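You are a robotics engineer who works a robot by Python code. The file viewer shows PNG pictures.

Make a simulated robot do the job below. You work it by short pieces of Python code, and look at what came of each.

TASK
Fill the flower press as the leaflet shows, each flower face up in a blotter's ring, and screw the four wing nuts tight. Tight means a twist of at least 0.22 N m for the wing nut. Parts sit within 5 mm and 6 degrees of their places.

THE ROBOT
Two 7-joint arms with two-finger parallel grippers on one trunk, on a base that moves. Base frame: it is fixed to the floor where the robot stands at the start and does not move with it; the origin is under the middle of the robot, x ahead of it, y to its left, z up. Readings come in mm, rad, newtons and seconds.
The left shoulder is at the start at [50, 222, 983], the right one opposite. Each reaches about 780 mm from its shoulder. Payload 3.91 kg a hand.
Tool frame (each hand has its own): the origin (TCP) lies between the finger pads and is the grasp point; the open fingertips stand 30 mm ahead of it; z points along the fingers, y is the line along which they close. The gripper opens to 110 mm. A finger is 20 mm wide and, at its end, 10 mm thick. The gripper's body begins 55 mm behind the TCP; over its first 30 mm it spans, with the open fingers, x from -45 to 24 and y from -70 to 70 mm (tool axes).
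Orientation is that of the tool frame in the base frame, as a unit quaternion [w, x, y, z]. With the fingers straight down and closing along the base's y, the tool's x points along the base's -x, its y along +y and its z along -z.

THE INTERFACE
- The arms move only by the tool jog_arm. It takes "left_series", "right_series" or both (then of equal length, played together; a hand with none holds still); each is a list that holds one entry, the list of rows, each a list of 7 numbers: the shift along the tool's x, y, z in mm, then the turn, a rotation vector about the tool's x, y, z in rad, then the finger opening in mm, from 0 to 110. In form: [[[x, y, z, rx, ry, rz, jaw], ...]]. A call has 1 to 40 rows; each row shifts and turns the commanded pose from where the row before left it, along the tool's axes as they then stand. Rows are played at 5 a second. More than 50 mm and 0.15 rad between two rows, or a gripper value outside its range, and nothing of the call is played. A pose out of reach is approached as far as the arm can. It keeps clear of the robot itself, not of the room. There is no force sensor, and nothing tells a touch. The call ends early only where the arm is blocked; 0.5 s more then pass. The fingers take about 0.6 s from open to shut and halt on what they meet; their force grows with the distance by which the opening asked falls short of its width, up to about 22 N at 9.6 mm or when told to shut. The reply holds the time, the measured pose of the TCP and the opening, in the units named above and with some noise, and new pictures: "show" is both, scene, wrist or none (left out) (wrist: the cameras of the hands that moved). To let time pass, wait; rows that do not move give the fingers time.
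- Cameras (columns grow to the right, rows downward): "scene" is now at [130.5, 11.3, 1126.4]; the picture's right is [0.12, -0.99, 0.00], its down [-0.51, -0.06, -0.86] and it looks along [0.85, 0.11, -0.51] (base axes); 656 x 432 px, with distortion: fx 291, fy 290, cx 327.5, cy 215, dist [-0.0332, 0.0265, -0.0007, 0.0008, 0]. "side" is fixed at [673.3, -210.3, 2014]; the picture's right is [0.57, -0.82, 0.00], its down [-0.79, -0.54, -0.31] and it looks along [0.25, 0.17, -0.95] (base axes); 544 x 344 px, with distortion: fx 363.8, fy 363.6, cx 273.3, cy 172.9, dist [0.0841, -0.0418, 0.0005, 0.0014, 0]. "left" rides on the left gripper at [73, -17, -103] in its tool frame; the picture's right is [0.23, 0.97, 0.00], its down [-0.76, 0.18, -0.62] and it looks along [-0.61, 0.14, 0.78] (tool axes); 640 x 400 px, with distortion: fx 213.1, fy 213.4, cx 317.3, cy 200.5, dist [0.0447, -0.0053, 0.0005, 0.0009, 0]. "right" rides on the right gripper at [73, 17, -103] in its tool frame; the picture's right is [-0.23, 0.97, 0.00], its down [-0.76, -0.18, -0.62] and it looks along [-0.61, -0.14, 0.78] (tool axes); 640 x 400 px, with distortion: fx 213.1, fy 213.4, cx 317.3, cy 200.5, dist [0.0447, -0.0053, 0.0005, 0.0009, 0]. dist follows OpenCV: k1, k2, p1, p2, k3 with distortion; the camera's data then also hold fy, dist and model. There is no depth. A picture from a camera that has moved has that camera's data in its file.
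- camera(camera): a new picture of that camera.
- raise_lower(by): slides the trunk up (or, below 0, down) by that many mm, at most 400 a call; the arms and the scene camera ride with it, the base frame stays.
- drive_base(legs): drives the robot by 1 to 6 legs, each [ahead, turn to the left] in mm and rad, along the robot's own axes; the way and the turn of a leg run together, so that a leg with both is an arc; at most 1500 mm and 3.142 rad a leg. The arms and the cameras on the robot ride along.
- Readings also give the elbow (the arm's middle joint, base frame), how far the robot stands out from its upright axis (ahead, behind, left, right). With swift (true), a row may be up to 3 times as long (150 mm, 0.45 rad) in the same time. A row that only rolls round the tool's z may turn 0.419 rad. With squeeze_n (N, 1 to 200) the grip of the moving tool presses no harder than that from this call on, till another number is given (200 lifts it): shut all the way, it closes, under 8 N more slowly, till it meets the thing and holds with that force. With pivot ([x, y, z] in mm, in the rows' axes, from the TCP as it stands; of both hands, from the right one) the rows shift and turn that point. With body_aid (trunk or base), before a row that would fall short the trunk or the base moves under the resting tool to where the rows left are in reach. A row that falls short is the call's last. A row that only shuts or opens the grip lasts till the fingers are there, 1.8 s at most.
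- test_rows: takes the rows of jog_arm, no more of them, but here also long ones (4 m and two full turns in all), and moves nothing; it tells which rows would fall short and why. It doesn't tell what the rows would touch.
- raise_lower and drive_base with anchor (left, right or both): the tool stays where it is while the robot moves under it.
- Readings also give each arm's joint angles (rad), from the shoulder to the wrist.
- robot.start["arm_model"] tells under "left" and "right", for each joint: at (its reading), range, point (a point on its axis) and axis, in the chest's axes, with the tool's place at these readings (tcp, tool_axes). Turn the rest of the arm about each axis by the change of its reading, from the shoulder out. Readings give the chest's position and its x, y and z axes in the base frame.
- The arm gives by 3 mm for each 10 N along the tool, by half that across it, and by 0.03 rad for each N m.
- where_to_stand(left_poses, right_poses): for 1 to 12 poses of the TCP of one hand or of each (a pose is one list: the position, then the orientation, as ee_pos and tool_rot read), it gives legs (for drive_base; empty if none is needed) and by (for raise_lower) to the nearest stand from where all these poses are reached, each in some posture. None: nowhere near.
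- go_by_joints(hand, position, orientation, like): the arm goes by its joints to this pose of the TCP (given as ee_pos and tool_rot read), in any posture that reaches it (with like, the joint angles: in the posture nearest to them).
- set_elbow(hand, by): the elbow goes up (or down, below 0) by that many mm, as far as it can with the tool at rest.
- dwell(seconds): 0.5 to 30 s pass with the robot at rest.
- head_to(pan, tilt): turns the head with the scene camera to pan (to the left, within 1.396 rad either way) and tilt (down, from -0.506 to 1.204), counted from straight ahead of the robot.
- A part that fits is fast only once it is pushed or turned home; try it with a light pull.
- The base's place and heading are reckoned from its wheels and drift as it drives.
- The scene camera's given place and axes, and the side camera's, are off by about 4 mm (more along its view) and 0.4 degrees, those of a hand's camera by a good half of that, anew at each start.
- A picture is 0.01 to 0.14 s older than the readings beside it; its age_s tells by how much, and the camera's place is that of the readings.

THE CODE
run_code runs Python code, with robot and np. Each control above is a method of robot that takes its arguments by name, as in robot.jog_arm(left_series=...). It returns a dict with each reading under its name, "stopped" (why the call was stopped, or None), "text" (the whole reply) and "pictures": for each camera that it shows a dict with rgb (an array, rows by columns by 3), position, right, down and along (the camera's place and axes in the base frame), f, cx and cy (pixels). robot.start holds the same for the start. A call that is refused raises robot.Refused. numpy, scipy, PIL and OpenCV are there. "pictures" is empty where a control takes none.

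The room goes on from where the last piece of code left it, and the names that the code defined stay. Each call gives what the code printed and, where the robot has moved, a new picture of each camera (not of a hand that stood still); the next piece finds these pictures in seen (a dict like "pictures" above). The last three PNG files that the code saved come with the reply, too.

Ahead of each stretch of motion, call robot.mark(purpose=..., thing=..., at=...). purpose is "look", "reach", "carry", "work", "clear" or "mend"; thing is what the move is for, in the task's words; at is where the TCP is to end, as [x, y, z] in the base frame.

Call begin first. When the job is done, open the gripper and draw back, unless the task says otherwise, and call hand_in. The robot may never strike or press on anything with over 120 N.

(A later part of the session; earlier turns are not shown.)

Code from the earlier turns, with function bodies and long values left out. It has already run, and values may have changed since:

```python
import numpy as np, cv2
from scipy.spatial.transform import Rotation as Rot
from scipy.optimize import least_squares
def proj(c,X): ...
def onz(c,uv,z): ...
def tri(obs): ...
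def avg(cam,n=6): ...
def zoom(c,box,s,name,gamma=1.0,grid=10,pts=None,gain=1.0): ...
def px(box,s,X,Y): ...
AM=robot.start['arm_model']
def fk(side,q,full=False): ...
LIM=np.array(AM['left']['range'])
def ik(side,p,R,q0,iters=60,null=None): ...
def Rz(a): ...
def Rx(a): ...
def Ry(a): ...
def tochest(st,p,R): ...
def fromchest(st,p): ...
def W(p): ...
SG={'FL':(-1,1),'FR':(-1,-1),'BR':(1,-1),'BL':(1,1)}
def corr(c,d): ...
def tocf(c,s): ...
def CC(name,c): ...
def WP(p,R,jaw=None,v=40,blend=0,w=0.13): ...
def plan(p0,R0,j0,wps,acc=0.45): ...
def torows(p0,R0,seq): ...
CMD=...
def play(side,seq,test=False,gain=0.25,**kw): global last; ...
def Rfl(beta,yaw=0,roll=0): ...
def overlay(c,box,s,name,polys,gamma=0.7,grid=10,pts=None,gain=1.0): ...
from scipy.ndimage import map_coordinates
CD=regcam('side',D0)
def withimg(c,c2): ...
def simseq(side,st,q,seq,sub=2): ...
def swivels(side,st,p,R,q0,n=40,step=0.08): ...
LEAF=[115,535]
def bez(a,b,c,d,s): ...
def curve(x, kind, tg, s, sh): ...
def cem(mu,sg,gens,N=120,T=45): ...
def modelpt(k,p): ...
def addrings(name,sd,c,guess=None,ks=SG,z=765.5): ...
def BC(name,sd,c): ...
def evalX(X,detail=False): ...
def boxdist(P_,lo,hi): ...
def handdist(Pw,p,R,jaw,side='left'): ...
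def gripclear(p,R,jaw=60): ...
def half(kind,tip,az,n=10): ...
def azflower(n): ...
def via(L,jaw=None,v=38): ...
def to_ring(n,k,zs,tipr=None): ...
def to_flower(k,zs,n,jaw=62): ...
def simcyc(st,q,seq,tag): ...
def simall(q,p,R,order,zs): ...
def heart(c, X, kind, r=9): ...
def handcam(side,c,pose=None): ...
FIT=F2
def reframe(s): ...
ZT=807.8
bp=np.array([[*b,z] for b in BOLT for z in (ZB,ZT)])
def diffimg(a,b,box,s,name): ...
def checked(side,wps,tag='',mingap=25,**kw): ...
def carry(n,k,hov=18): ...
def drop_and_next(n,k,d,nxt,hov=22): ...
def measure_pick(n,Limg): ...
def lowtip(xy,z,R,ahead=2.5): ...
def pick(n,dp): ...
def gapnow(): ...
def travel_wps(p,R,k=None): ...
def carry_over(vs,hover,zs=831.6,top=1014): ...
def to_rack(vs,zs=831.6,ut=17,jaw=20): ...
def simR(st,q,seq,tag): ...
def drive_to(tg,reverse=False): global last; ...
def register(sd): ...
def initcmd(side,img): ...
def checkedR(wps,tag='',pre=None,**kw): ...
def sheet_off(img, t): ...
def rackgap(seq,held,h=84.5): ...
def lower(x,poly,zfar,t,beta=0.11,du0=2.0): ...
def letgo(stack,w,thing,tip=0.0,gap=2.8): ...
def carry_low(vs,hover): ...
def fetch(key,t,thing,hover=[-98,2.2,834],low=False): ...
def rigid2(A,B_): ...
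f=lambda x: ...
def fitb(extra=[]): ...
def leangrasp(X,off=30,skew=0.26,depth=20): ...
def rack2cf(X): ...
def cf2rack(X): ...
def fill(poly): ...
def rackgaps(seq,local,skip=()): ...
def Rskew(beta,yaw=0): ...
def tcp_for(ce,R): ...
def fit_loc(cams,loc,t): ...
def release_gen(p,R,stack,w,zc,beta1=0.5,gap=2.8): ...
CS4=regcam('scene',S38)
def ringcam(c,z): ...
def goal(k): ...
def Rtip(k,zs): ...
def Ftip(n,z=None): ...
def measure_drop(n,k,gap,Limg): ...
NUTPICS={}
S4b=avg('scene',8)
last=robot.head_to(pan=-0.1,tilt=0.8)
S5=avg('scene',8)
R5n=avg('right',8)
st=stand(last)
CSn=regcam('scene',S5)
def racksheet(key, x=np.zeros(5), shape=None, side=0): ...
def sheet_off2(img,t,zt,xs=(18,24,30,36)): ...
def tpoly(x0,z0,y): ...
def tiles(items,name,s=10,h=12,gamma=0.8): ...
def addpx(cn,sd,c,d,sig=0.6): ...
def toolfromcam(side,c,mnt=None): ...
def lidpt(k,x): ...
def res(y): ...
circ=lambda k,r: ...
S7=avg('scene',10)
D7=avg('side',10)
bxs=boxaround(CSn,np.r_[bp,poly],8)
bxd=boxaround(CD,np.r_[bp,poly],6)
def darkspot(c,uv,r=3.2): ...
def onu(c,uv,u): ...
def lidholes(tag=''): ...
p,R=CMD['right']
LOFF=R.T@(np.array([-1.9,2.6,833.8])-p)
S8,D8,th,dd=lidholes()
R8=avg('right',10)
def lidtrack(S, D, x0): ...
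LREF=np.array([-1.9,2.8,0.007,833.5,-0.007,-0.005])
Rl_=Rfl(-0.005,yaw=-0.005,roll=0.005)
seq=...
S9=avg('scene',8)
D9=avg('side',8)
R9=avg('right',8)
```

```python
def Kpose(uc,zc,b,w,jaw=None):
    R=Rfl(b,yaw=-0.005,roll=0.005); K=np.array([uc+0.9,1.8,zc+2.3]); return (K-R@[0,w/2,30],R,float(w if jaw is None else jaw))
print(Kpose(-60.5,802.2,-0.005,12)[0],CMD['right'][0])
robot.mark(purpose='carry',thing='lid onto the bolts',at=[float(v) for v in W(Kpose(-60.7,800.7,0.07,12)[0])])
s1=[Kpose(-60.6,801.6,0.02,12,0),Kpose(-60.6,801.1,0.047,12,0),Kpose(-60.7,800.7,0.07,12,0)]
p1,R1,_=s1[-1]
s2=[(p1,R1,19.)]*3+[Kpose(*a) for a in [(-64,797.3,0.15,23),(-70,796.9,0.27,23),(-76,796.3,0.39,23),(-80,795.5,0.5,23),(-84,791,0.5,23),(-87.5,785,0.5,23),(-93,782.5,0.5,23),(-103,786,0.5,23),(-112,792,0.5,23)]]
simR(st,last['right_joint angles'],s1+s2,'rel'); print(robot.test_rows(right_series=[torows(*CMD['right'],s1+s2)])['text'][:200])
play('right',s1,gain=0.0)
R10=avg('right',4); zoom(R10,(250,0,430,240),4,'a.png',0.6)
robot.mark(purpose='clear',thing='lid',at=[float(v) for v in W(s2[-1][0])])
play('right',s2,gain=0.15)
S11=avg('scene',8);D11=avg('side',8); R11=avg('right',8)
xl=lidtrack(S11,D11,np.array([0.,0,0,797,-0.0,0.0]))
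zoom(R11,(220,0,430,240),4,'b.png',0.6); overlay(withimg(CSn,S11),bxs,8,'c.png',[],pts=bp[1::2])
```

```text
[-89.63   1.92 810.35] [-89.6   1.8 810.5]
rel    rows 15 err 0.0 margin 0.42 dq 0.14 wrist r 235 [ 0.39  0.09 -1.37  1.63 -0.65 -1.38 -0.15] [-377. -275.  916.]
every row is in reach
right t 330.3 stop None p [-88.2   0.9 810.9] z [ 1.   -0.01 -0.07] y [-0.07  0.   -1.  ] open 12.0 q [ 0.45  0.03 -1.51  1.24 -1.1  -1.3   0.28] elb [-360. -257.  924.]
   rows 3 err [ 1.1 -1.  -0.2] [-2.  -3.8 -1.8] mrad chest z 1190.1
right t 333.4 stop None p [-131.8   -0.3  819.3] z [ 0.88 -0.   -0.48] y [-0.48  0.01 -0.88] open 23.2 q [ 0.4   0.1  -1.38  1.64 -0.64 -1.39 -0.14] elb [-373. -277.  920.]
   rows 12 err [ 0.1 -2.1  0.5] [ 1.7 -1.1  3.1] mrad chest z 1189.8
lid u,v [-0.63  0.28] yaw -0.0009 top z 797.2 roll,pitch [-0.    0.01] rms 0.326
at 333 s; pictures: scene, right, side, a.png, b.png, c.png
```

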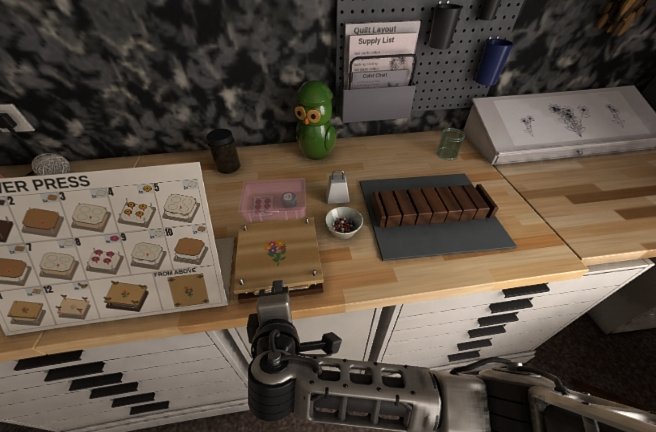

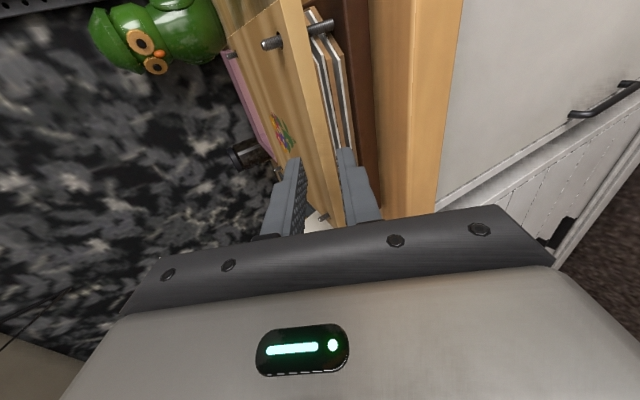

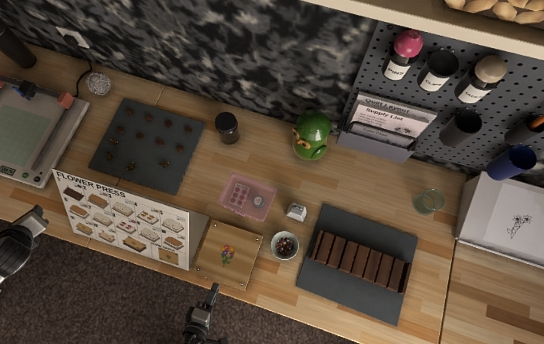

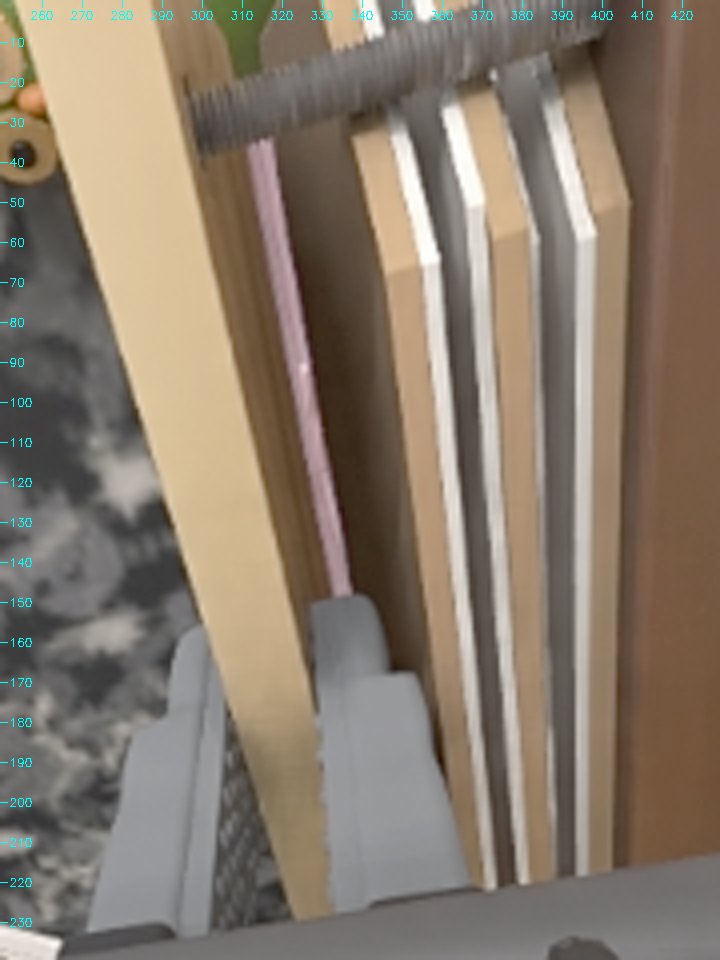

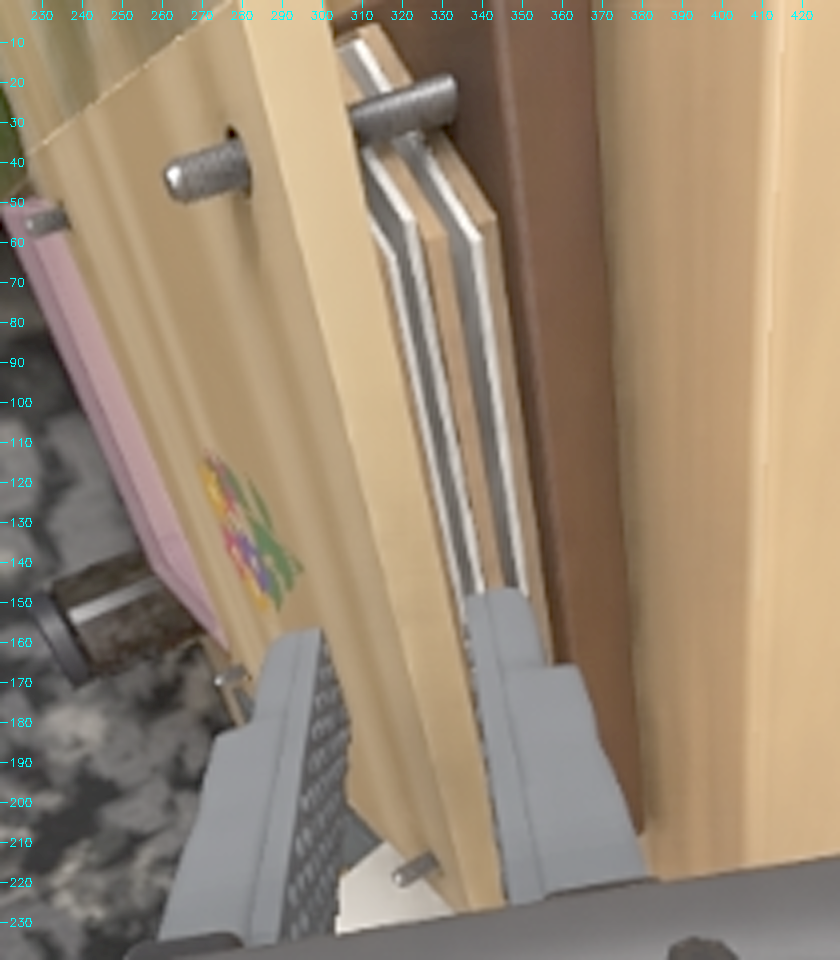

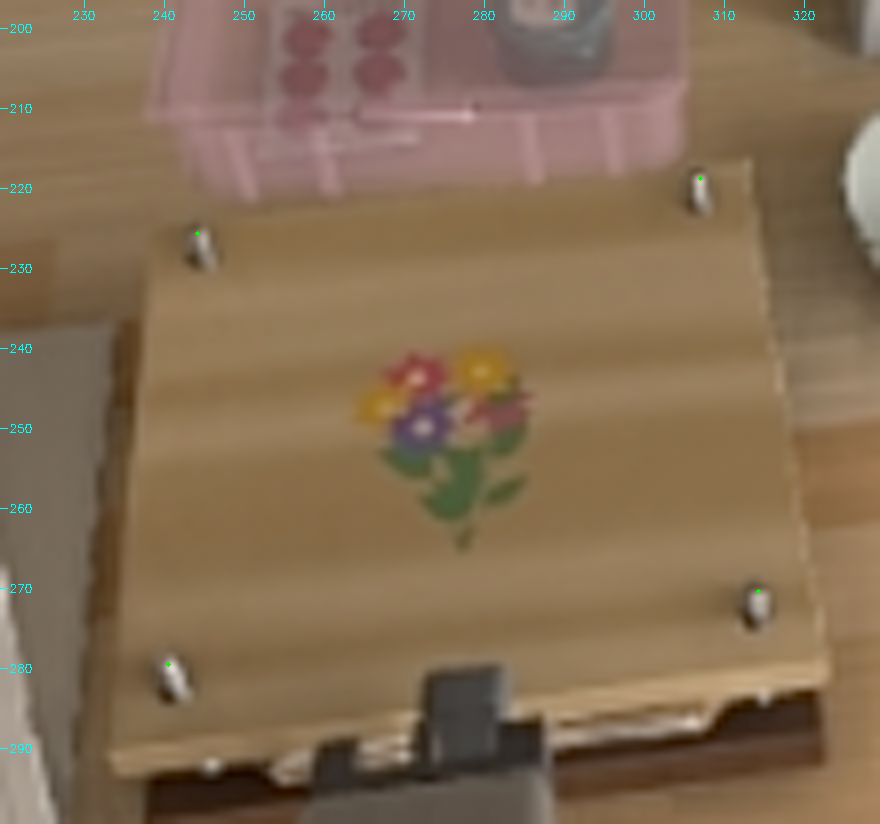

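```python
LIDTOP=797.1
zoom(NUTPICS['p3'],(15,110,125,270),6,'a.png',0.6)
zoom(S5,(420,200,600,370),6,'b.png',0.7)
zoom(S11,(200,270,420,432),5,'c.png',0.7)
m=AM['left']; print(np.round(m['point']),np.round(m['axis'],2),np.round(m['tcp']),m['at'])
P_=np.array(m['point']); print([round(np.linalg.norm(P_[i+1]-P_[i])) for i in range(6)],np.linalg.norm(P_[3]-P_[1]),np.linalg.norm(P_[5]-P_[3]),np.linalg.norm(np.array(m['tcp'])-P_[5]))
```

```text
[[ 50. 158.   0.]
 [ 50. 222.   0.]
 [ 90. 297.  28.]
 [197. 460. 105.]
 [258. 405. 153.]
 [361. 262. 236.]
 [361. 262. 181.]] [[ 0.   -1.    0.  ]
 [-0.58  0.    0.82]
 [-0.45 -0.83 -0.32]
 [ 0.61 -0.02 -0.79]
 [-0.53  0.73 -0.43]
 [-0.81 -0.59  0.  ]
 [ 0.    0.    1.  ]] [361. 262.  46.] [2.1876, 0.98681, -1.52908, 1.81148, 2.06979, -2.0101, 0.94667]
[64, 89, 209, 94, 196, 55] 298.34272238484385 288.6856594983547 190.00002631578766
at 333 s; pictures: a.png, b.png, c.png
```

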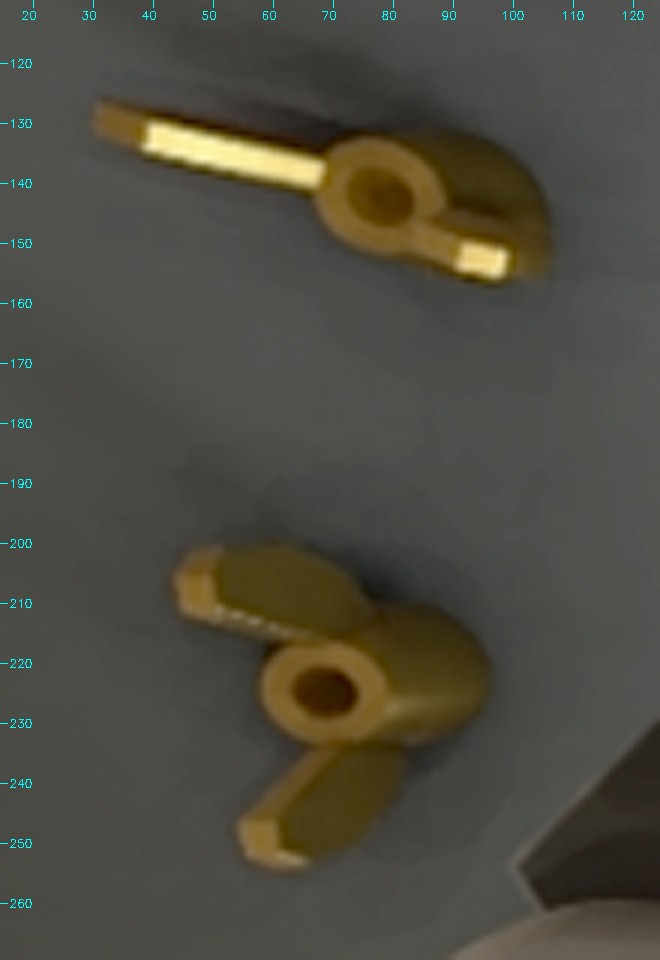

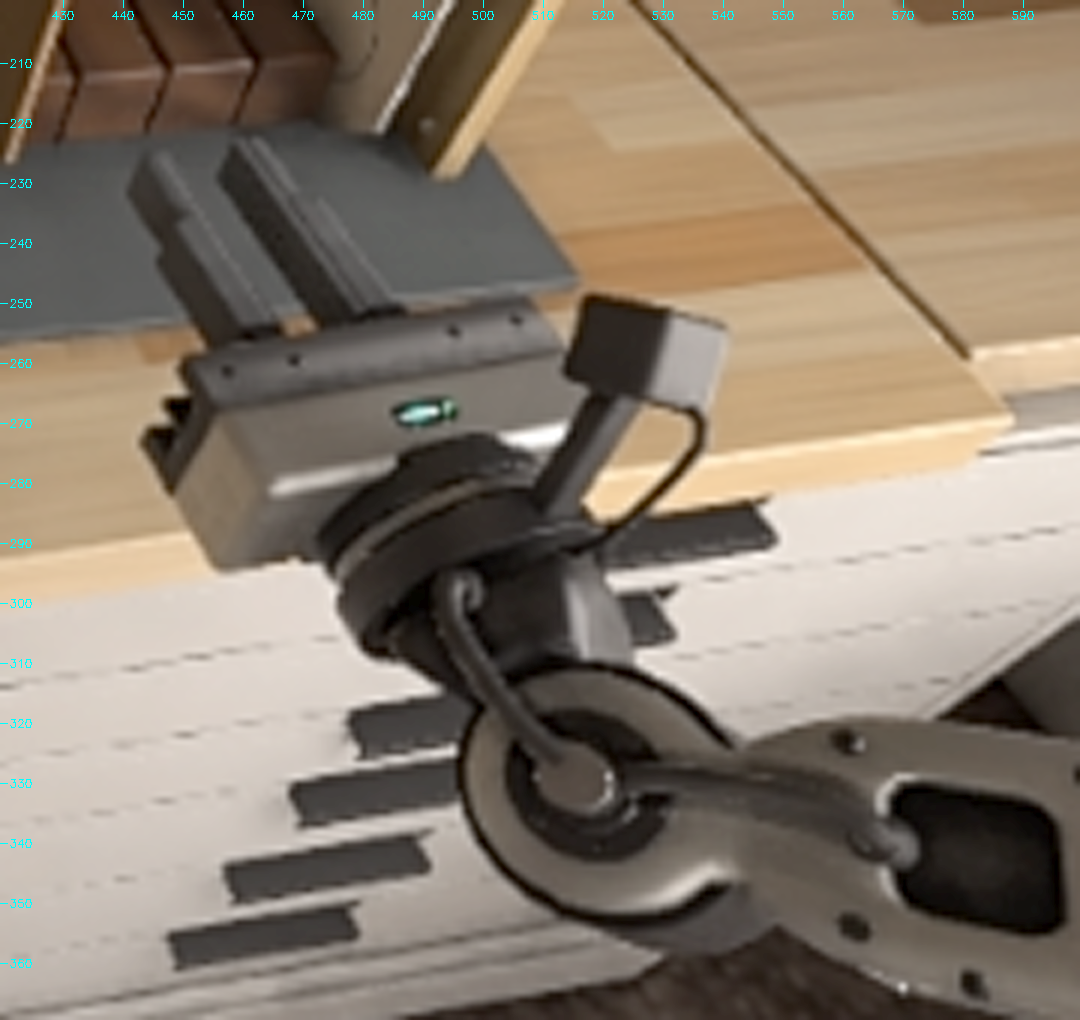

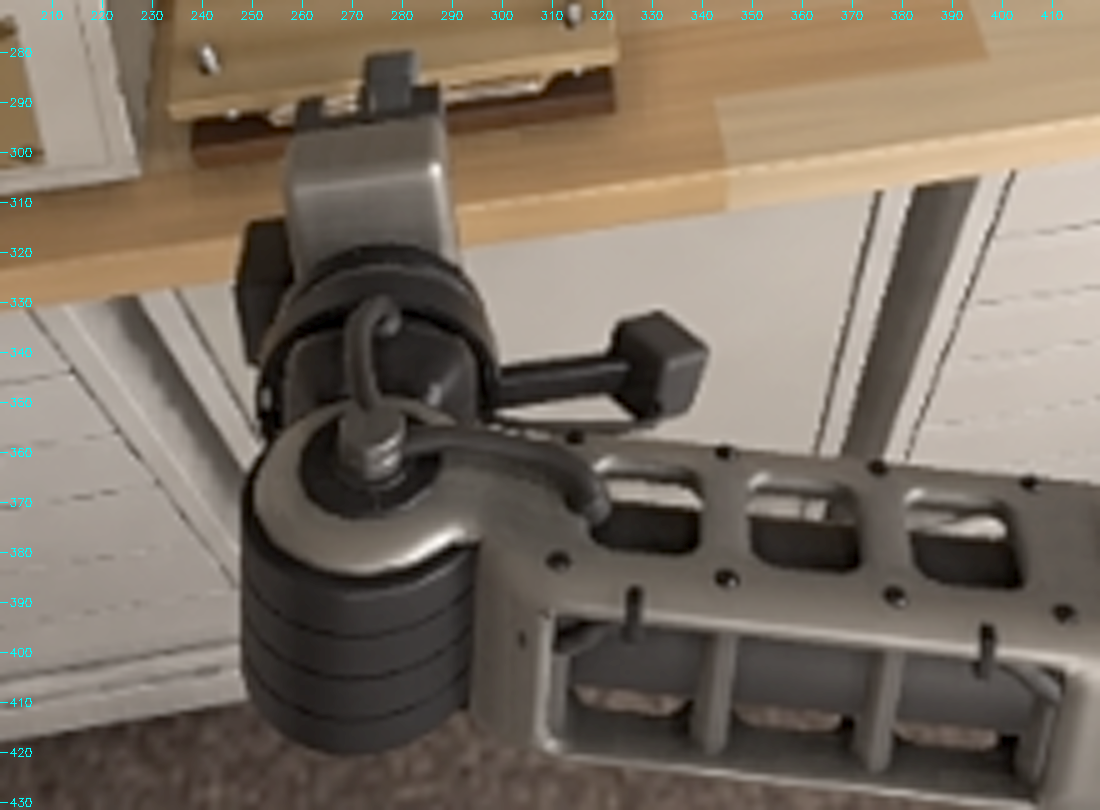

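```python
cN=tocf(corr(NUTPICS['p3'],FIT['left']),FIT['st4'])
bxn=(15,110,125,270); ZM=743.8
ob={'n1':dict(h=(381,195),w1=(120,118),w2=(482,260)),'n2':dict(h=(325,691),w1=(197,588),w2=(259,842))}
def nutwire(u,v,az,zb,hh=11.,r0=8,r1=6.5,a=16,zw=21,t=3.5,span=19):
    tt=np.linspace(0,2*np.pi,24,endpoint=False); c=np.array([u,v,zb]); e=np.array([np.cos(az),np.sin(az),0]); n=np.array([-e[1],e[0],0])
    ring=lambda r,z: c+np.c_[r*np.cos(tt),r*np.sin(tt),np.full(24,z)]
    return [ring(r0,0),ring(r1,hh),ring(3,hh)]+[np.array([c+s*(a+i*2)*e+j*t/2*n+[0,0,zw] for i,j in ((-1,-1),(-1,1),(1,1),(1,-1))]) for s in (1,-1)]
for zh in (752,755,758):
  for k,o in ob.items():
    H=onz(cN,np.array([px(bxn,6,*o['h'])]),zh)
    def r_(x):
        e=np.array([np.cos(x[0]),np.sin(x[0]),0]); return (proj(cN,[[H[0]+x[1]*e[0],H[1]+x[1]*e[1],x[2]],[H[0]-x[1]*e[0],H[1]-x[1]*e[1],x[2]]])-[px(bxn,6,*o['w1']),px(bxn,6,*o['w2'])]).ravel()
    s=least_squares(r_,[1.2,16,765]); print(zh,k,H.round(1),'az',np.degrees(s.x[0]).round(1),'a',s.x[1].round(1),'wing top above hub top',(s.x[2]-zh).round(1),s.fun.round(1))
    if zh==755: o['fit']=(H,s.x)
pl=sum([nutwire(o['fit'][0][0],o['fit'][0][1],o['fit'][1][0],ZM,hh=755-ZM,a=o['fit'][1][1],zw=o['fit'][1][2]-ZM) for o in ob.values()],[])
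overlay(cN,bxn,7,'a.png',pl,gamma=0.6)
zoom(R5n,(55,180,95,210),20,'b.png',0.7,grid=5)
```

```text
752 n1 [256.2 551.2 752. ] az 87.2 a 16.8 wing top above hub top 8.1 [ 0.1 -0.7  0.1 -0.8]
752 n2 [196.3 543.1 752. ] az 23.9 a 14.9 wing top above hub top 10.4 [-0.  -0.2 -0.  -0.2]
755 n1 [256.9 548.8 755. ] az 87.2 a 16.5 wing top above hub top 8.0 [ 0.1 -0.7  0.1 -0.8]
755 n2 [198.  540.9 755. ] az 23.9 a 14.6 wing top above hub top 10.2 [-0.  -0.2 -0.  -0.2]
758 n1 [257.6 546.5 758. ] az 87.2 a 16.2 wing top above hub top 7.9 [ 0.1 -0.7  0.1 -0.8]
758 n2 [199.7 538.6 758. ] az 23.9 a 14.4 wing top above hub top 10.1 [-0.  -0.2 -0.  -0.2]
at 333 s; pictures: a.png, b.png
```

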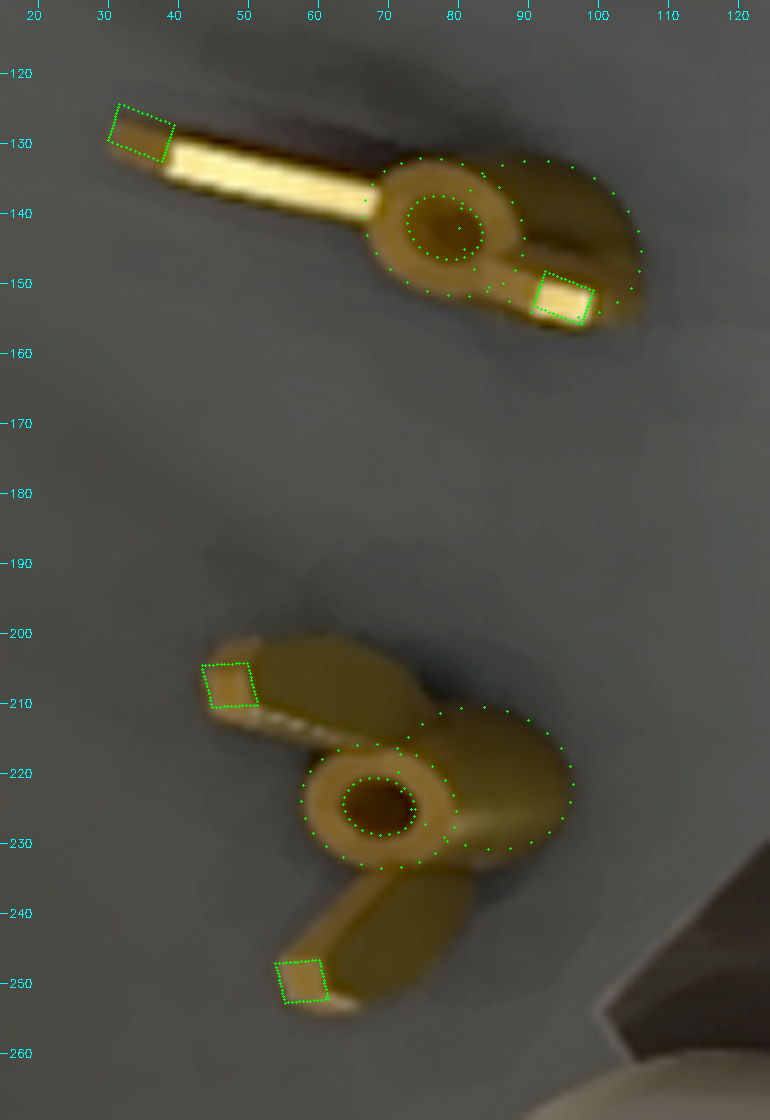

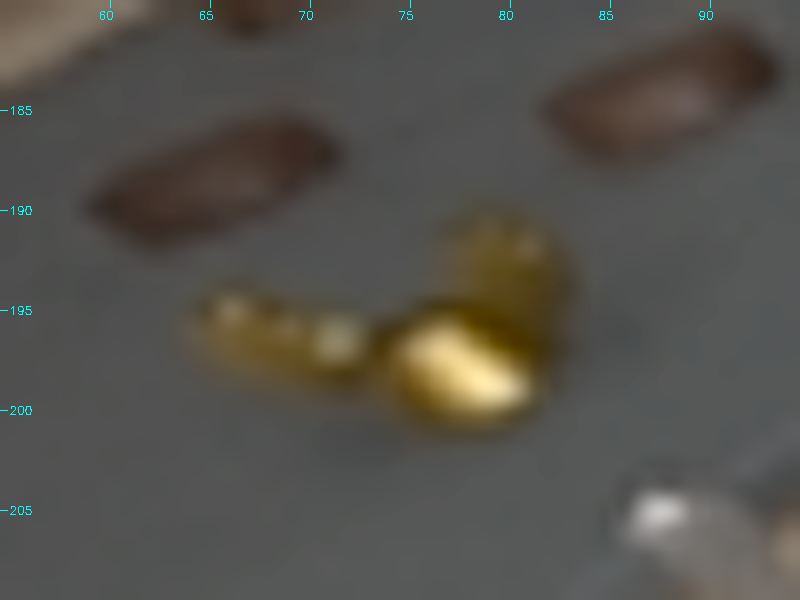

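```python
lf_=[[-88,115,742],[62,115,1001],[62,535,1001],[-88,535,742]]
overlay(withimg(CSn,S11),(150,150,260,320),6,'a.png',[lf_])
overlay(withimg(CS4,S4b),(230,130,340,300),6,'b.png',[lf_])
overlay(withimg(CD,D11),(40,155,230,285),6,'c.png',[lf_])
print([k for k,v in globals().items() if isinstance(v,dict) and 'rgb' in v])
```

```text
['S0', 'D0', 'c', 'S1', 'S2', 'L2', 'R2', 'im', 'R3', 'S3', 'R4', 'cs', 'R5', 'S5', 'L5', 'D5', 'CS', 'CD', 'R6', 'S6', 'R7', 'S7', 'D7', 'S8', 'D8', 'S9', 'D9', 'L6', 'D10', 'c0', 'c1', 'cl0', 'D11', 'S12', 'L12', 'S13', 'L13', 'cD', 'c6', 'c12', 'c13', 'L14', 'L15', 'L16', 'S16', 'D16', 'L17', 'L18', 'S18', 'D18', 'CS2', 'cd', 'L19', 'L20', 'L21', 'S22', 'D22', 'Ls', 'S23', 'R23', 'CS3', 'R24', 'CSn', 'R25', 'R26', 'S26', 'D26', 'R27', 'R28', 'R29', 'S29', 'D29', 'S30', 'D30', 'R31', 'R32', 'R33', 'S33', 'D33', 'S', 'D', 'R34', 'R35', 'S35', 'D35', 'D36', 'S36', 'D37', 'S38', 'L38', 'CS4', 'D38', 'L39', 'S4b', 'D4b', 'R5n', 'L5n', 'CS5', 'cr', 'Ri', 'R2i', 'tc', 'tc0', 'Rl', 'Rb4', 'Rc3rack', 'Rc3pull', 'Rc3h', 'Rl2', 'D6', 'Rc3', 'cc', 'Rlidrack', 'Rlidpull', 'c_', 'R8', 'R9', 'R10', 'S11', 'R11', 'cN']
at 333 s; pictures: a.png, b.png, c.png
```

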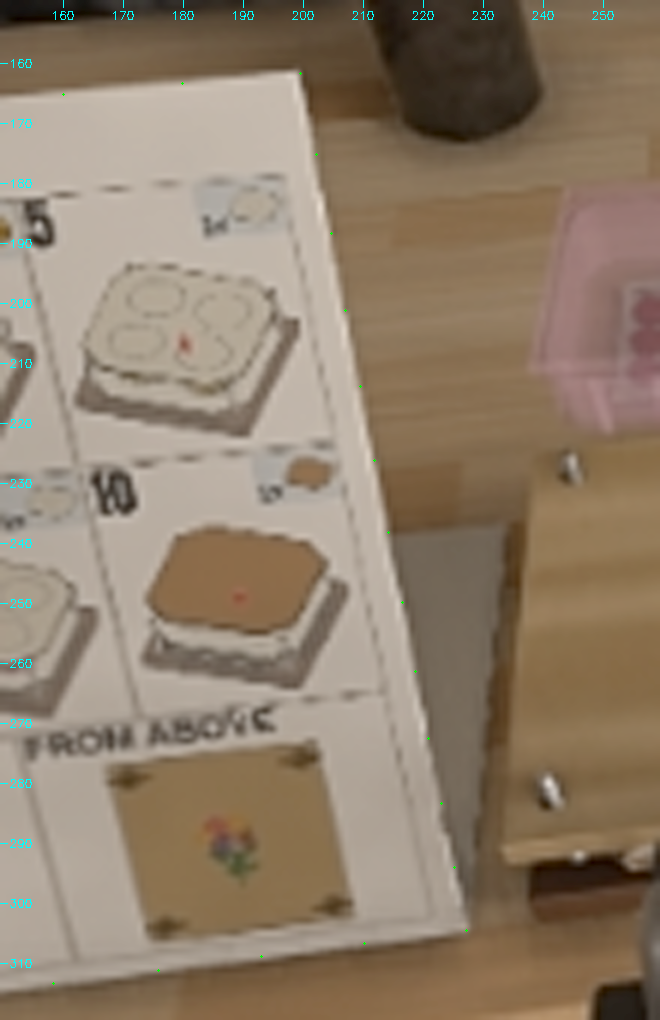

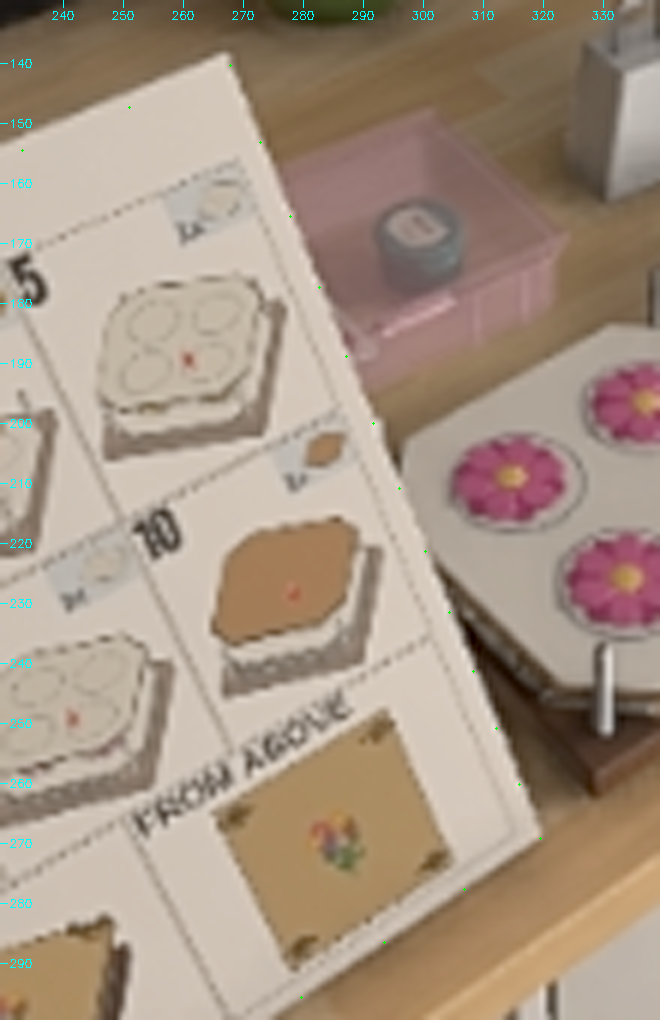

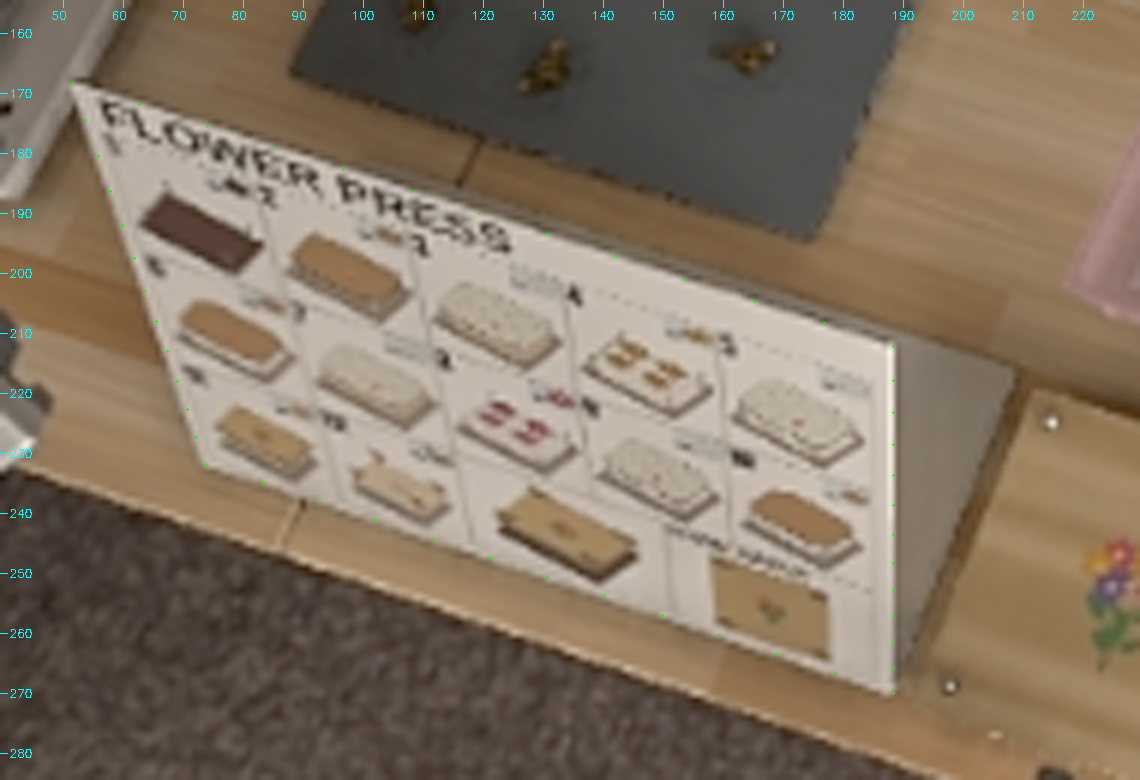

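```python
def leafd(p):
    p=np.atleast_2d(p); a=np.array([-86,742.]);b=np.array([64.5,1002.5]); w=p[:,[0,2]]-a; s=np.clip(w@(b-a)/((b-a)@(b-a)),0,1)
    d2=np.sum((w-s[:,None]*(b-a))**2,1); dv=np.maximum(0,np.maximum(LEAF[0]-p[:,1],p[:,1]-LEAF[1]))
    return np.sqrt(np.maximum(0,np.sqrt(d2)-2.5)**2+dv**2)
def leafpts():
    e=np.linspace([-86,LEAF[0],742],[64.5,LEAF[0],1002.5],61); t=np.linspace([64.5,LEAF[0],1002.5],[64.5,LEAF[1],1002.5],85)
    f=np.concatenate([e[::2]+[0,k,0] for k in (10,20,35,50,70)]); return np.r_[e,t,f]
LP=leafpts()
def handd(Pw,p,R,jaw=45,side='left'):
    L=(np.atleast_2d(Pw)-p)@R; A=np.c_[L[:,0],np.abs(L[:,1]),L[:,2]]; g=1 if side=='right' else -1; r=np.hypot(L[:,0],L[:,1])
    cyl=np.hypot(np.maximum(0,r-40),np.maximum(0,np.maximum(-160-L[:,2],L[:,2]+105)))
    return np.minimum.reduce([boxdist(A,[-11,jaw/2,-55],[11,jaw/2+17,30]),boxdist(L,[-30,-70,-112],[26,70,-55]),boxdist(L,[-47,-40,-130],[0,40,-55]),np.linalg.norm(L-[81,19*g,-112],axis=1)-24,np.linalg.norm(L-[62,15*g,-135],axis=1)-20,cyl])
def armd(stt,pts):
    P_=fromchest(stt,pts); s=np.linspace(0,1,11)[:,None]; rf=np.array([62,58,50,44,42,42,42,42,42,46,52])
    return min((leafd(P_[1]+(P_[3]-P_[1])*s)-62).min(),(leafd(P_[3]+(P_[5]-P_[3])*s)-rf).min())
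def Rv(az,tilt=0,taz=0):
    # fingers down, tool x (camera side) toward azimuth az; hand leaned by tilt toward azimuth taz
    R=np.array([[np.cos(az),np.sin(az),0],[np.sin(az),-np.cos(az),0],[0,0,-1]]).T
    return Rot.from_rotvec(tilt*np.array([-np.sin(taz),np.cos(taz),0])).as_matrix()@R
print(np.linalg.det(Rv(0.3)),Rv(0,0.2,0)[:,2])
azs=np.radians(np.arange(-180,180,15))
for nm,b in (('FL',(-74,74)),('BL',(74,74))):
  for tilt,taz in ((0,0),(5,-45),(8,-45),(12,-45),(8,-75),(12,-75)):
    for zt in (812,801):
        row=[]
        for az in azs:
            R=Rv(az,np.radians(tilt),np.radians(taz)); p=np.array([*b,zt])-30*R[:,2]; row.append(int(handd(LP,p,R).min()-2.5))
        print(nm,tilt,taz,zt,' '.join('%3d'%r for r in row))
print(' '*13,' '.join('%3d'%round(np.degrees(a)) for a in azs))
```

```text
0.9999999999999999 [-0.2   0.   -0.98]
FL 0 0 812  12  21  28  31  23  21  10  11   9   6   7   6   7   5  16  31  39  30  13  11   9   6   7   6
FL 0 0 801   7  15  23  27  20  16   8   5   8   3   4   3   3   0  11  25  34  29  12   5   8   3   4   3
FL 5 -45 812  13  22  28  31  25  18  13   7   9   6   7   6   7   0   8  24  40  33  17   7   9   6   6   6
FL 5 -45 801   8  16  24  27  22  14  13   2   6   3   4   3   5  -5   3  18  35  32  17   2   6   3   1   3
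FL 8 -45 812  13  22  29  30  25  18  16   5   9   7   6   6  10  -2   3  19  38  33  20   6   9   7   4   6
FL 8 -45 801   8  17  24  26  22  14  16   0   4   3   1   3   8  -6  -1  14  32  33  20   3   4   3   1   3
FL 12 -45 812  14  23  29  30  26  18  19   4   8   7   5   7  14  -1  -2  13  32  33  24   7   8   7   5   7
FL 12 -45 801   9  17  24  26  24  16  14   4   3   3   2   3   9  -3  -7   7  26  33  24   8   3   3   2   3
FL 8 -75 812  15  23  29  35  31  25  20  12   9   7   8   7  15   8  14  29  40  33  24  13   9   7   8   7
FL 8 -75 801   9  18  24  30  29  21  20   7  10   4   5   4   9   4   8  24  36  33  24   9  10   4   5   4
FL 12 -75 812  16  24  30  36  36  28  26  15   9   9   9   9  16  13  14  28  40  33  27  17   9   9   9   9
FL 12 -75 801  10  19  25  31  33  25  25  11  10   5   6   5  10  10   9  23  36  33  27  14  10   5   6   5
BL 0 0 812   0  -2  -2  -2  -2  -2  -2  -2   0  -1  -2  -2  -1  -2  -2  -2  -2  -2 -13 -22  -9   0   0   0
BL 0 0 801   1  -1  -2  -2  -2  -2  -2   0   1   1   0  -2  -1  -2  -2  -2  -2  -2  -8 -20 -14  -3   1   1
BL 5 -45 812  12  -2  -2  -2  -2  -1   0   8  11  10   5  -2   6  -2  -2  -2  -2   2  -7 -20 -13  -1  14  14
BL 5 -45 801  16   3  -2  -1  -2   0   1  10  14  14  10   2   7   0  -2  -1  -2   2  -1 -16 -18  -6  10  16
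BL 8 -45 812  16   2   0   0  -2   3   7  15  19  17  11   4  12  -1   0   0  -2   6  -2 -19 -15  -2  15  23
BL 8 -45 801  22   7   2   4   1   4   8  17  22  21  16   8  13   3   2   4   1   7   2 -14 -20  -6  12  25
BL 12 -45 812  21   6   8   8   3   9  16  24  29  27  21  15  17   3   8   8   4  13   3 -14 -20  -1  19  35
BL 12 -45 801  26  11  11  12   8  11  18  26  32  32  26  18  22   8  11  12   8  15   8  -9 -23  -4  16  36
BL 8 -75 812   7  -2   0  -1  -2   5  10  18  19  14   6   7   4  -2   0  -1  -1   1 -12 -21  -9   5  23  21
BL 8 -75 801  13   0   2   2  -2   7  11  20  22  18  11   9   9  -2   2   2   0   7  -7 -19 -15   1  19  26
BL 12 -75 812   8   5   8   4   4  11  19  26  29  23  15  17   5   4   8   4   6   5 -10 -23  -7  11  30  24
BL 12 -75 801  13   7  11   8   6  14  21  28  32  27  19  19  10   7  11   8   8  10  -5 -21 -11   7  27  29
              -180 -165 -150 -135 -120 -105 -90 -75 -60 -45 -30 -15   0  15  30  45  60  75  90 105 120 135 150 165
at 333 s; pictures: none, as the robot has not moved
```

```python
for nm,b in (('BL',(74,74)),('FL',(-74,74))):
  for tilt in (10,15,20,25,30,40):
        row=[]
        for az in azs:
            R=Rv(az,np.radians(tilt),az); p=np.array([*b,812])-30*R[:,2]; wr=p-190*R[:,2]; row.append(int(min(handd(LP,p,R,16).min()-2.5,leafd(wr)[0]-52)))
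        print(nm,'cone',tilt,' '.join('%3d'%r for r in row))
print(' '*10,' '.join('%3d'%round(np.degrees(a)) for a in azs))
NUT={'n1':(256.6,549.0,87.2),'n2':(197.6,541.1,23.9),'n3':(185.4,448.1,0),'n4':(230.9,339.5,70)}
def bestpost(stt,p,R,q0=np.array([1.1,1.0,-1.8,1.0,1.0,-1.2,0.0])):
    out=[]
    for k in (0,):
        for q,pts in swivels('left',stt,p,R,q0,n=25,step=0.1):
            m_=min(np.min(q[:6]-LIM[:6,0]),np.min(LIM[:6,1]-q[:6])); out.append((min(armd(stt,pts),60)+100*min(m_-0.2,0),armd(stt,pts),m_,q))
    return max(out,key=lambda o:o[0]) if out else None
TG={k:(np.array([v[0],v[1],778.]),Rv(0.3)) for k,v in NUT.items()}
TG.update({k:(np.array([74*g[0],74*g[1],831.]),Rv(-0.8)) for k,g in SG.items()})
R=Rv(-0.8,np.radians(13),np.radians(-60)); TG['BL']=(np.array([74,74,801])-30*R[:,2],R)
for hd in (-72,-85,-60):
  for vs in (300,340,380):
    for zc in (1180,1235):
        stt=(-440,vs,np.radians(hd),zc); o={k:bestpost(stt,*t) for k,t in TG.items()}
        print(hd,vs,zc,'  '.join(f'{k} {"--" if v is None else "%3d/%.2f"%(v[1],v[2])}' for k,v in o.items()))
```

```text
BL cone 10  -2  -2  -2  -2  -2   6  14  23  25  22  17  10   2   3   0  -7 -14 -21 -26 -27 -25 -19 -12  -4
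BL cone 15  -2  -2  -2  -2   0  13  23  31  38  35  30  22  14   6   4  -2 -10 -21 -30 -31 -25 -16  -7  -2
BL cone 20  -2  -2  -2  -2   6  21  30  38  47  49  43  35  26  17   8   0  -4 -21 -35 -35 -22  -8  -2  -2
BL cone 25  -2  -2  -2   0  11  28  37  46  55  59  57  49  40  30  20   8  -2 -19 -41 -37 -18  -2  -2  -2
BL cone 30  -2  -2  -2   3  17  36  44  54  63  67  66  61  53  43  32  17   0 -16 -44 -38 -15  -2  -2  -2
BL cone 40  -2  -2  -2  11  31  49  60  71  80  83  82  77  69  60  50  35  14  -3 -35 -42 -12  -2  -2  -2
FL cone 10  20  23  29  33  36  33  25  13  13   9   1  13  -4 -19  -7   9  28  15   1   9  13  14  21  20
FL cone 15  20  24  29  34  36  33  28  18  14   9   0   6   1 -16 -21  -2  20   5   0   9  14  18  21  20
FL cone 20  21  24  30  34  36  34  28  23  15   9   0   0   4 -19 -17  -9   9  -2   0   9  15  18  21  20
FL cone 25  21  25  31  35  37  34  29  23  16   9   0  -2   3  -6 -18 -22  -2  -2  -2   9  18  18  21  20
FL cone 30  22  26  31  36  38  35  29  24  19  10  -1  -2  -5 -23 -17 -17  -2  -2  -2   9  18  18  20  21
FL cone 40  23  28  33  37  39  36  30  25  22  12   0  -2  -9 -43 -51 -32  -6  -2  -2   4  17  18  20  22
           -180 -165 -150 -135 -120 -105 -90 -75 -60 -45 -30 -15   0  15  30  45  60  75  90 105 120 135 150 165
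-72 300 1180 n1 --  n2 --  n3  47/0.21  n4  65/0.59  FL --  FR  69/0.69  BR  65/0.44  BL  23/0.23
-72 300 1235 n1 --  n2 --  n3  50/0.06  n4  75/0.52  FL  65/0.53  FR  89/0.72  BR  66/0.73  BL  28/0.28
-72 340 1180 n1 --  n2 --  n3  51/0.20  n4  65/0.66  FL  63/0.53  FR  63/0.79  BR  60/0.47  BL  21/0.25
-72 340 1235 n1 --  n2 --  n3  52/0.22  n4  74/0.62  FL  67/0.66  FR  92/0.77  BR  62/0.67  BL  27/0.21
-72 380 1180 n1  72/0.12  n2  53/0.20  n3  53/0.20  n4  64/0.68  FL  64/0.60  FR  71/0.77  BR  62/0.33  BL  19/0.26
-72 380 1235 n1 --  n2 --  n3  55/0.20  n4  72/0.69  FL  70/0.73  FR 102/0.79  BR --  BL  24/0.23
-85 300 1180 n1 --  n2 --  n3 --  n4 --  FL --  FR  63/0.75  BR  61/0.64  BL  20/0.28
-85 300 1235 n1 --  n2 --  n3 --  n4 --  FL --  FR  95/0.73  BR  78/0.70  BL  30/0.29
-85 340 1180 n1 --  n2 --  n3 --  n4  73/0.32  FL --  FR  67/0.77  BR  63/0.53  BL  21/0.25
-85 340 1235 n1 --  n2 --  n3 --  n4 --  FL --  FR  96/0.73  BR  71/0.75  BL  30/0.20
-85 380 1180 n1 --  n2 --  n3 --  n4  73/0.44  FL --  FR  67/0.80  BR  63/0.47  BL  20/0.26
-85 380 1235 n1 --  n2 --  n3 --  n4  79/0.16  FL  71/0.63  FR  99/0.74  BR  65/0.76  BL  28/0.20
-60 300 1180 n1 --  n2  46/0.20  n3  48/0.21  n4  56/0.28  FL  65/0.53  FR  70/0.73  BR  63/0.40  BL  20/0.26
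-60 300 1235 n1  52/0.24  n2 --  n3  42/0.26  n4  61/0.74  FL  67/0.70  FR  91/0.76  BR  63/0.53  BL  25/0.22
-60 340 1180 n1  59/0.21  n2  51/0.22  n3  50/0.26  n4  59/0.30  FL  65/0.61  FR  74/0.69  BR  66/0.10  BL  17/0.27
-60 340 1235 n1  59/0.26  n2  50/0.28  n3  44/0.20  n4  61/0.66  FL  71/0.72  FR 104/0.62  BR --  BL  21/0.26
-60 380 1180 n1  63/0.64  n2  54/0.25  n3  50/0.20  n4  60/0.32  FL  62/0.71  FR 103/0.50  BR --  BL  14/0.21
-60 380 1235 n1  66/0.37  n2  52/0.26  n3  45/0.29  n4  61/0.58  FL  75/0.72  FR 137/0.33  BR --  BL  15/0.28
at 333 s; pictures: none, as the robot has not moved
```

```python
def simL(stt,q,seq,tag='',quiet=False):
    o=simseq('left',stt,q,seq,1); ac=[armd(stt,k[2]) for k in o]; hc=[handd(LP,p,R,j).min()-2.5 for p,R,j in seq]
    Q=np.array([k[0] for k in o]); mg=np.minimum(Q[:,:6]-LIM[:6,0],LIM[:6,1]-Q[:,:6]); dq=np.abs(np.diff(np.r_[[q],Q],axis=0))[:,:6].max()
    r=dict(q=Q[-1],err=max(k[1] for k in o),arm=min(ac),hand=min(hc),mg=mg.min(),dq=dq,q7=(Q[:,6].min(),Q[:,6].max()))
    if not quiet: print(f'{tag:7s} rows {len(seq)} err {r["err"]:.1f} arm {min(ac):.0f}/{ac[-1]:.0f} hand {min(hc):.0f}/{hc[-1]:.0f} margin {mg.min():.2f}(j{mg.min(0).argmin()+1}) dq {dq:.2f} q7 {r["q7"][0]:.1f}..{r["q7"][1]:.1f}',Q[-1].round(2),fromchest(stt,o[-1][2][3]).round())
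    return r
def azof(R): return np.arctan2(R[1,0],R[0,0])
def rollseq(p,R,ang,jaw,step=0.41):
    n=int(np.ceil(abs(ang)/step)); return [(p,R@Rz(ang*(i+1)/n),jaw) for i in range(n)]
ql=np.array(last['left_joint angles'])
def q7az(stt,q,p,az):
    q,e,a,_=ik('left',*tochest(stt,p,Rv(az)),q,100); return q
stt=(-440,345,np.radians(-66),1195)
p0,R0=fk('left',ql); p0=fromchest(stt,p0); R0=Rz(stt[2])@R0; print(p0,R0[:,2],np.degrees(azof(R0)))
for az4 in (70,-110):
    az=np.radians(az4); wps=[WP([215,320,1000],Rv(az*0.6),30,blend=60),WP([231,339.5,830],Rv(az),30,blend=20),WP([231,339.5,778],Rv(az),30,v=15)]
    r=simL(stt,ql,plan(p0,R0,59,wps),'n4 %d'%az4)
    for azb in (0,60,120,180,-120,-60):
        q=r['q']; d_=(np.radians(azb)-az+np.pi)%(2*np.pi)-np.pi
        wps=[WP([231,330,865],Rv(az+0.1*d_),blend=30),WP([200,40,880],Rv(az+0.5*d_),blend=60),WP([-74,-74,885],Rv(az+d_),blend=25),WP([-74,-74,845],Rv(az+d_),v=15)]
        simL(stt,q,plan(np.array([231,339.5,778]),Rv(az),14,wps),' FR %d'%azb)
```

```text
[ 195.55  176.83 1119.78] [ 0.66 -0.06 -0.75] -5.149282195807589
n4 70   rows 18 err 0.0 arm 65/65 hand 80/139 margin 0.30(j6) dq 0.15 q7 -1.7..-1.1 [ 1.37  1.45 -2.24  1.21  1.94 -0.76 -1.16] [  71.  466. 1172.]
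 FR 0   rows 21 err 0.0 arm 68/109 hand 50/125 margin 0.34(j3) dq 0.15 q7 -1.4..-1.1 [ 1.49  0.41 -2.03  1.17  1.7  -1.1  -1.25] [ -11.  176. 1164.]
 FR 60  rows 21 err 0.0 arm 69/112 hand 31/107 margin 0.34(j3) dq 0.15 q7 -1.1..-0.2 [ 1.51  0.4  -2.06  1.17  1.73 -1.08 -0.2 ] [ -12.  174. 1168.]
 FR 120 rows 21 err 0.0 arm 70/115 hand 14/132 margin 0.34(j3) dq 0.15 q7 -1.1..0.9 [ 1.53  0.39 -2.09  1.17  1.76 -1.06  0.84] [ -13.  172. 1173.]
 FR 180 rows 22 err 0.0 arm 69/118 hand 29/124 margin 0.33(j3) dq 0.15 q7 -1.1..1.9 [ 1.55  0.38 -2.13  1.17  1.8  -1.04  1.88] [ -15.  170. 1177.]
 FR -120 rows 27 err 0.0 arm 69/122 hand 35/148 margin 0.33(j3) dq 0.14 q7 -1.1..2.9 [ 1.57  0.37 -2.18  1.17  1.84 -1.01  2.92] [ -18.  168. 1183.]
 FR -60 rows 23 err 0.0 arm 67/106 hand 48/129 margin 0.34(j3) dq 0.15 q7 -2.3..-1.2 [ 1.48  0.41 -2.    1.17  1.68 -1.11 -2.29] [  -9.  178. 1161.]
n4 -110 rows 21 err 79.5 arm -8/6 hand 77/139 margin 0.32(j6) dq 0.75 q7 -2.9..-1.8 [ 0.34  1.64 -1.41  1.63  0.65 -0.27 -2.88] [  57.  509. 1198.]
 FR 0   rows 22 err 162.3 arm 4/49 hand 53/125 margin 0.21(j6) dq 1.14 q7 -2.9..-1.5 [ 0.83  0.28 -0.73  1.17  0.7  -1.71 -1.48] [ -61.  213. 1011.]
 FR 60  rows 27 err 37.7 arm 9/97 hand 44/107 margin 0.61(j2) dq 1.43 q7 -2.9..-0.2 [ 1.43  0.43 -1.91  1.17  1.61 -1.15 -0.19] [  -7.  182. 1151.]
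 FR 120 rows 23 err 132.7 arm -41/65 hand 51/132 margin 0.57(j4) dq 1.57 q7 -3.0..-2.3 [ 1.26  0.46 -1.6   1.17 -1.76  1.32 -2.3 ] [  -6.  196. 1111.]
 FR 180 rows 21 err 132.5 arm -52/62 hand 50/124 margin 0.46(j4) dq 1.08 q7 -2.9..-1.2 [ 1.25  0.46 -1.56  1.17 -1.79  1.33 -1.26] [  -6.  197. 1107.]
 FR -120 rows 21 err 138.2 arm -34/25 hand 48/148 margin 0.41(j6) dq 0.72 q7 -2.9..-2.9 [ 1.03  0.53 -1.3   1.49  0.95 -1.47 -2.88] [  -1.  231. 1063.]
 FR -60 rows 21 err 262.9 arm 9/75 hand 65/129 margin 0.18(j4) dq 0.60 q7 -2.9..-2.3 [-0.26  1.66 -0.16  2.32  1.21 -0.9  -2.28] [  65.  488. 1211.]
at 333 s; pictures: none, as the robot has not moved
```

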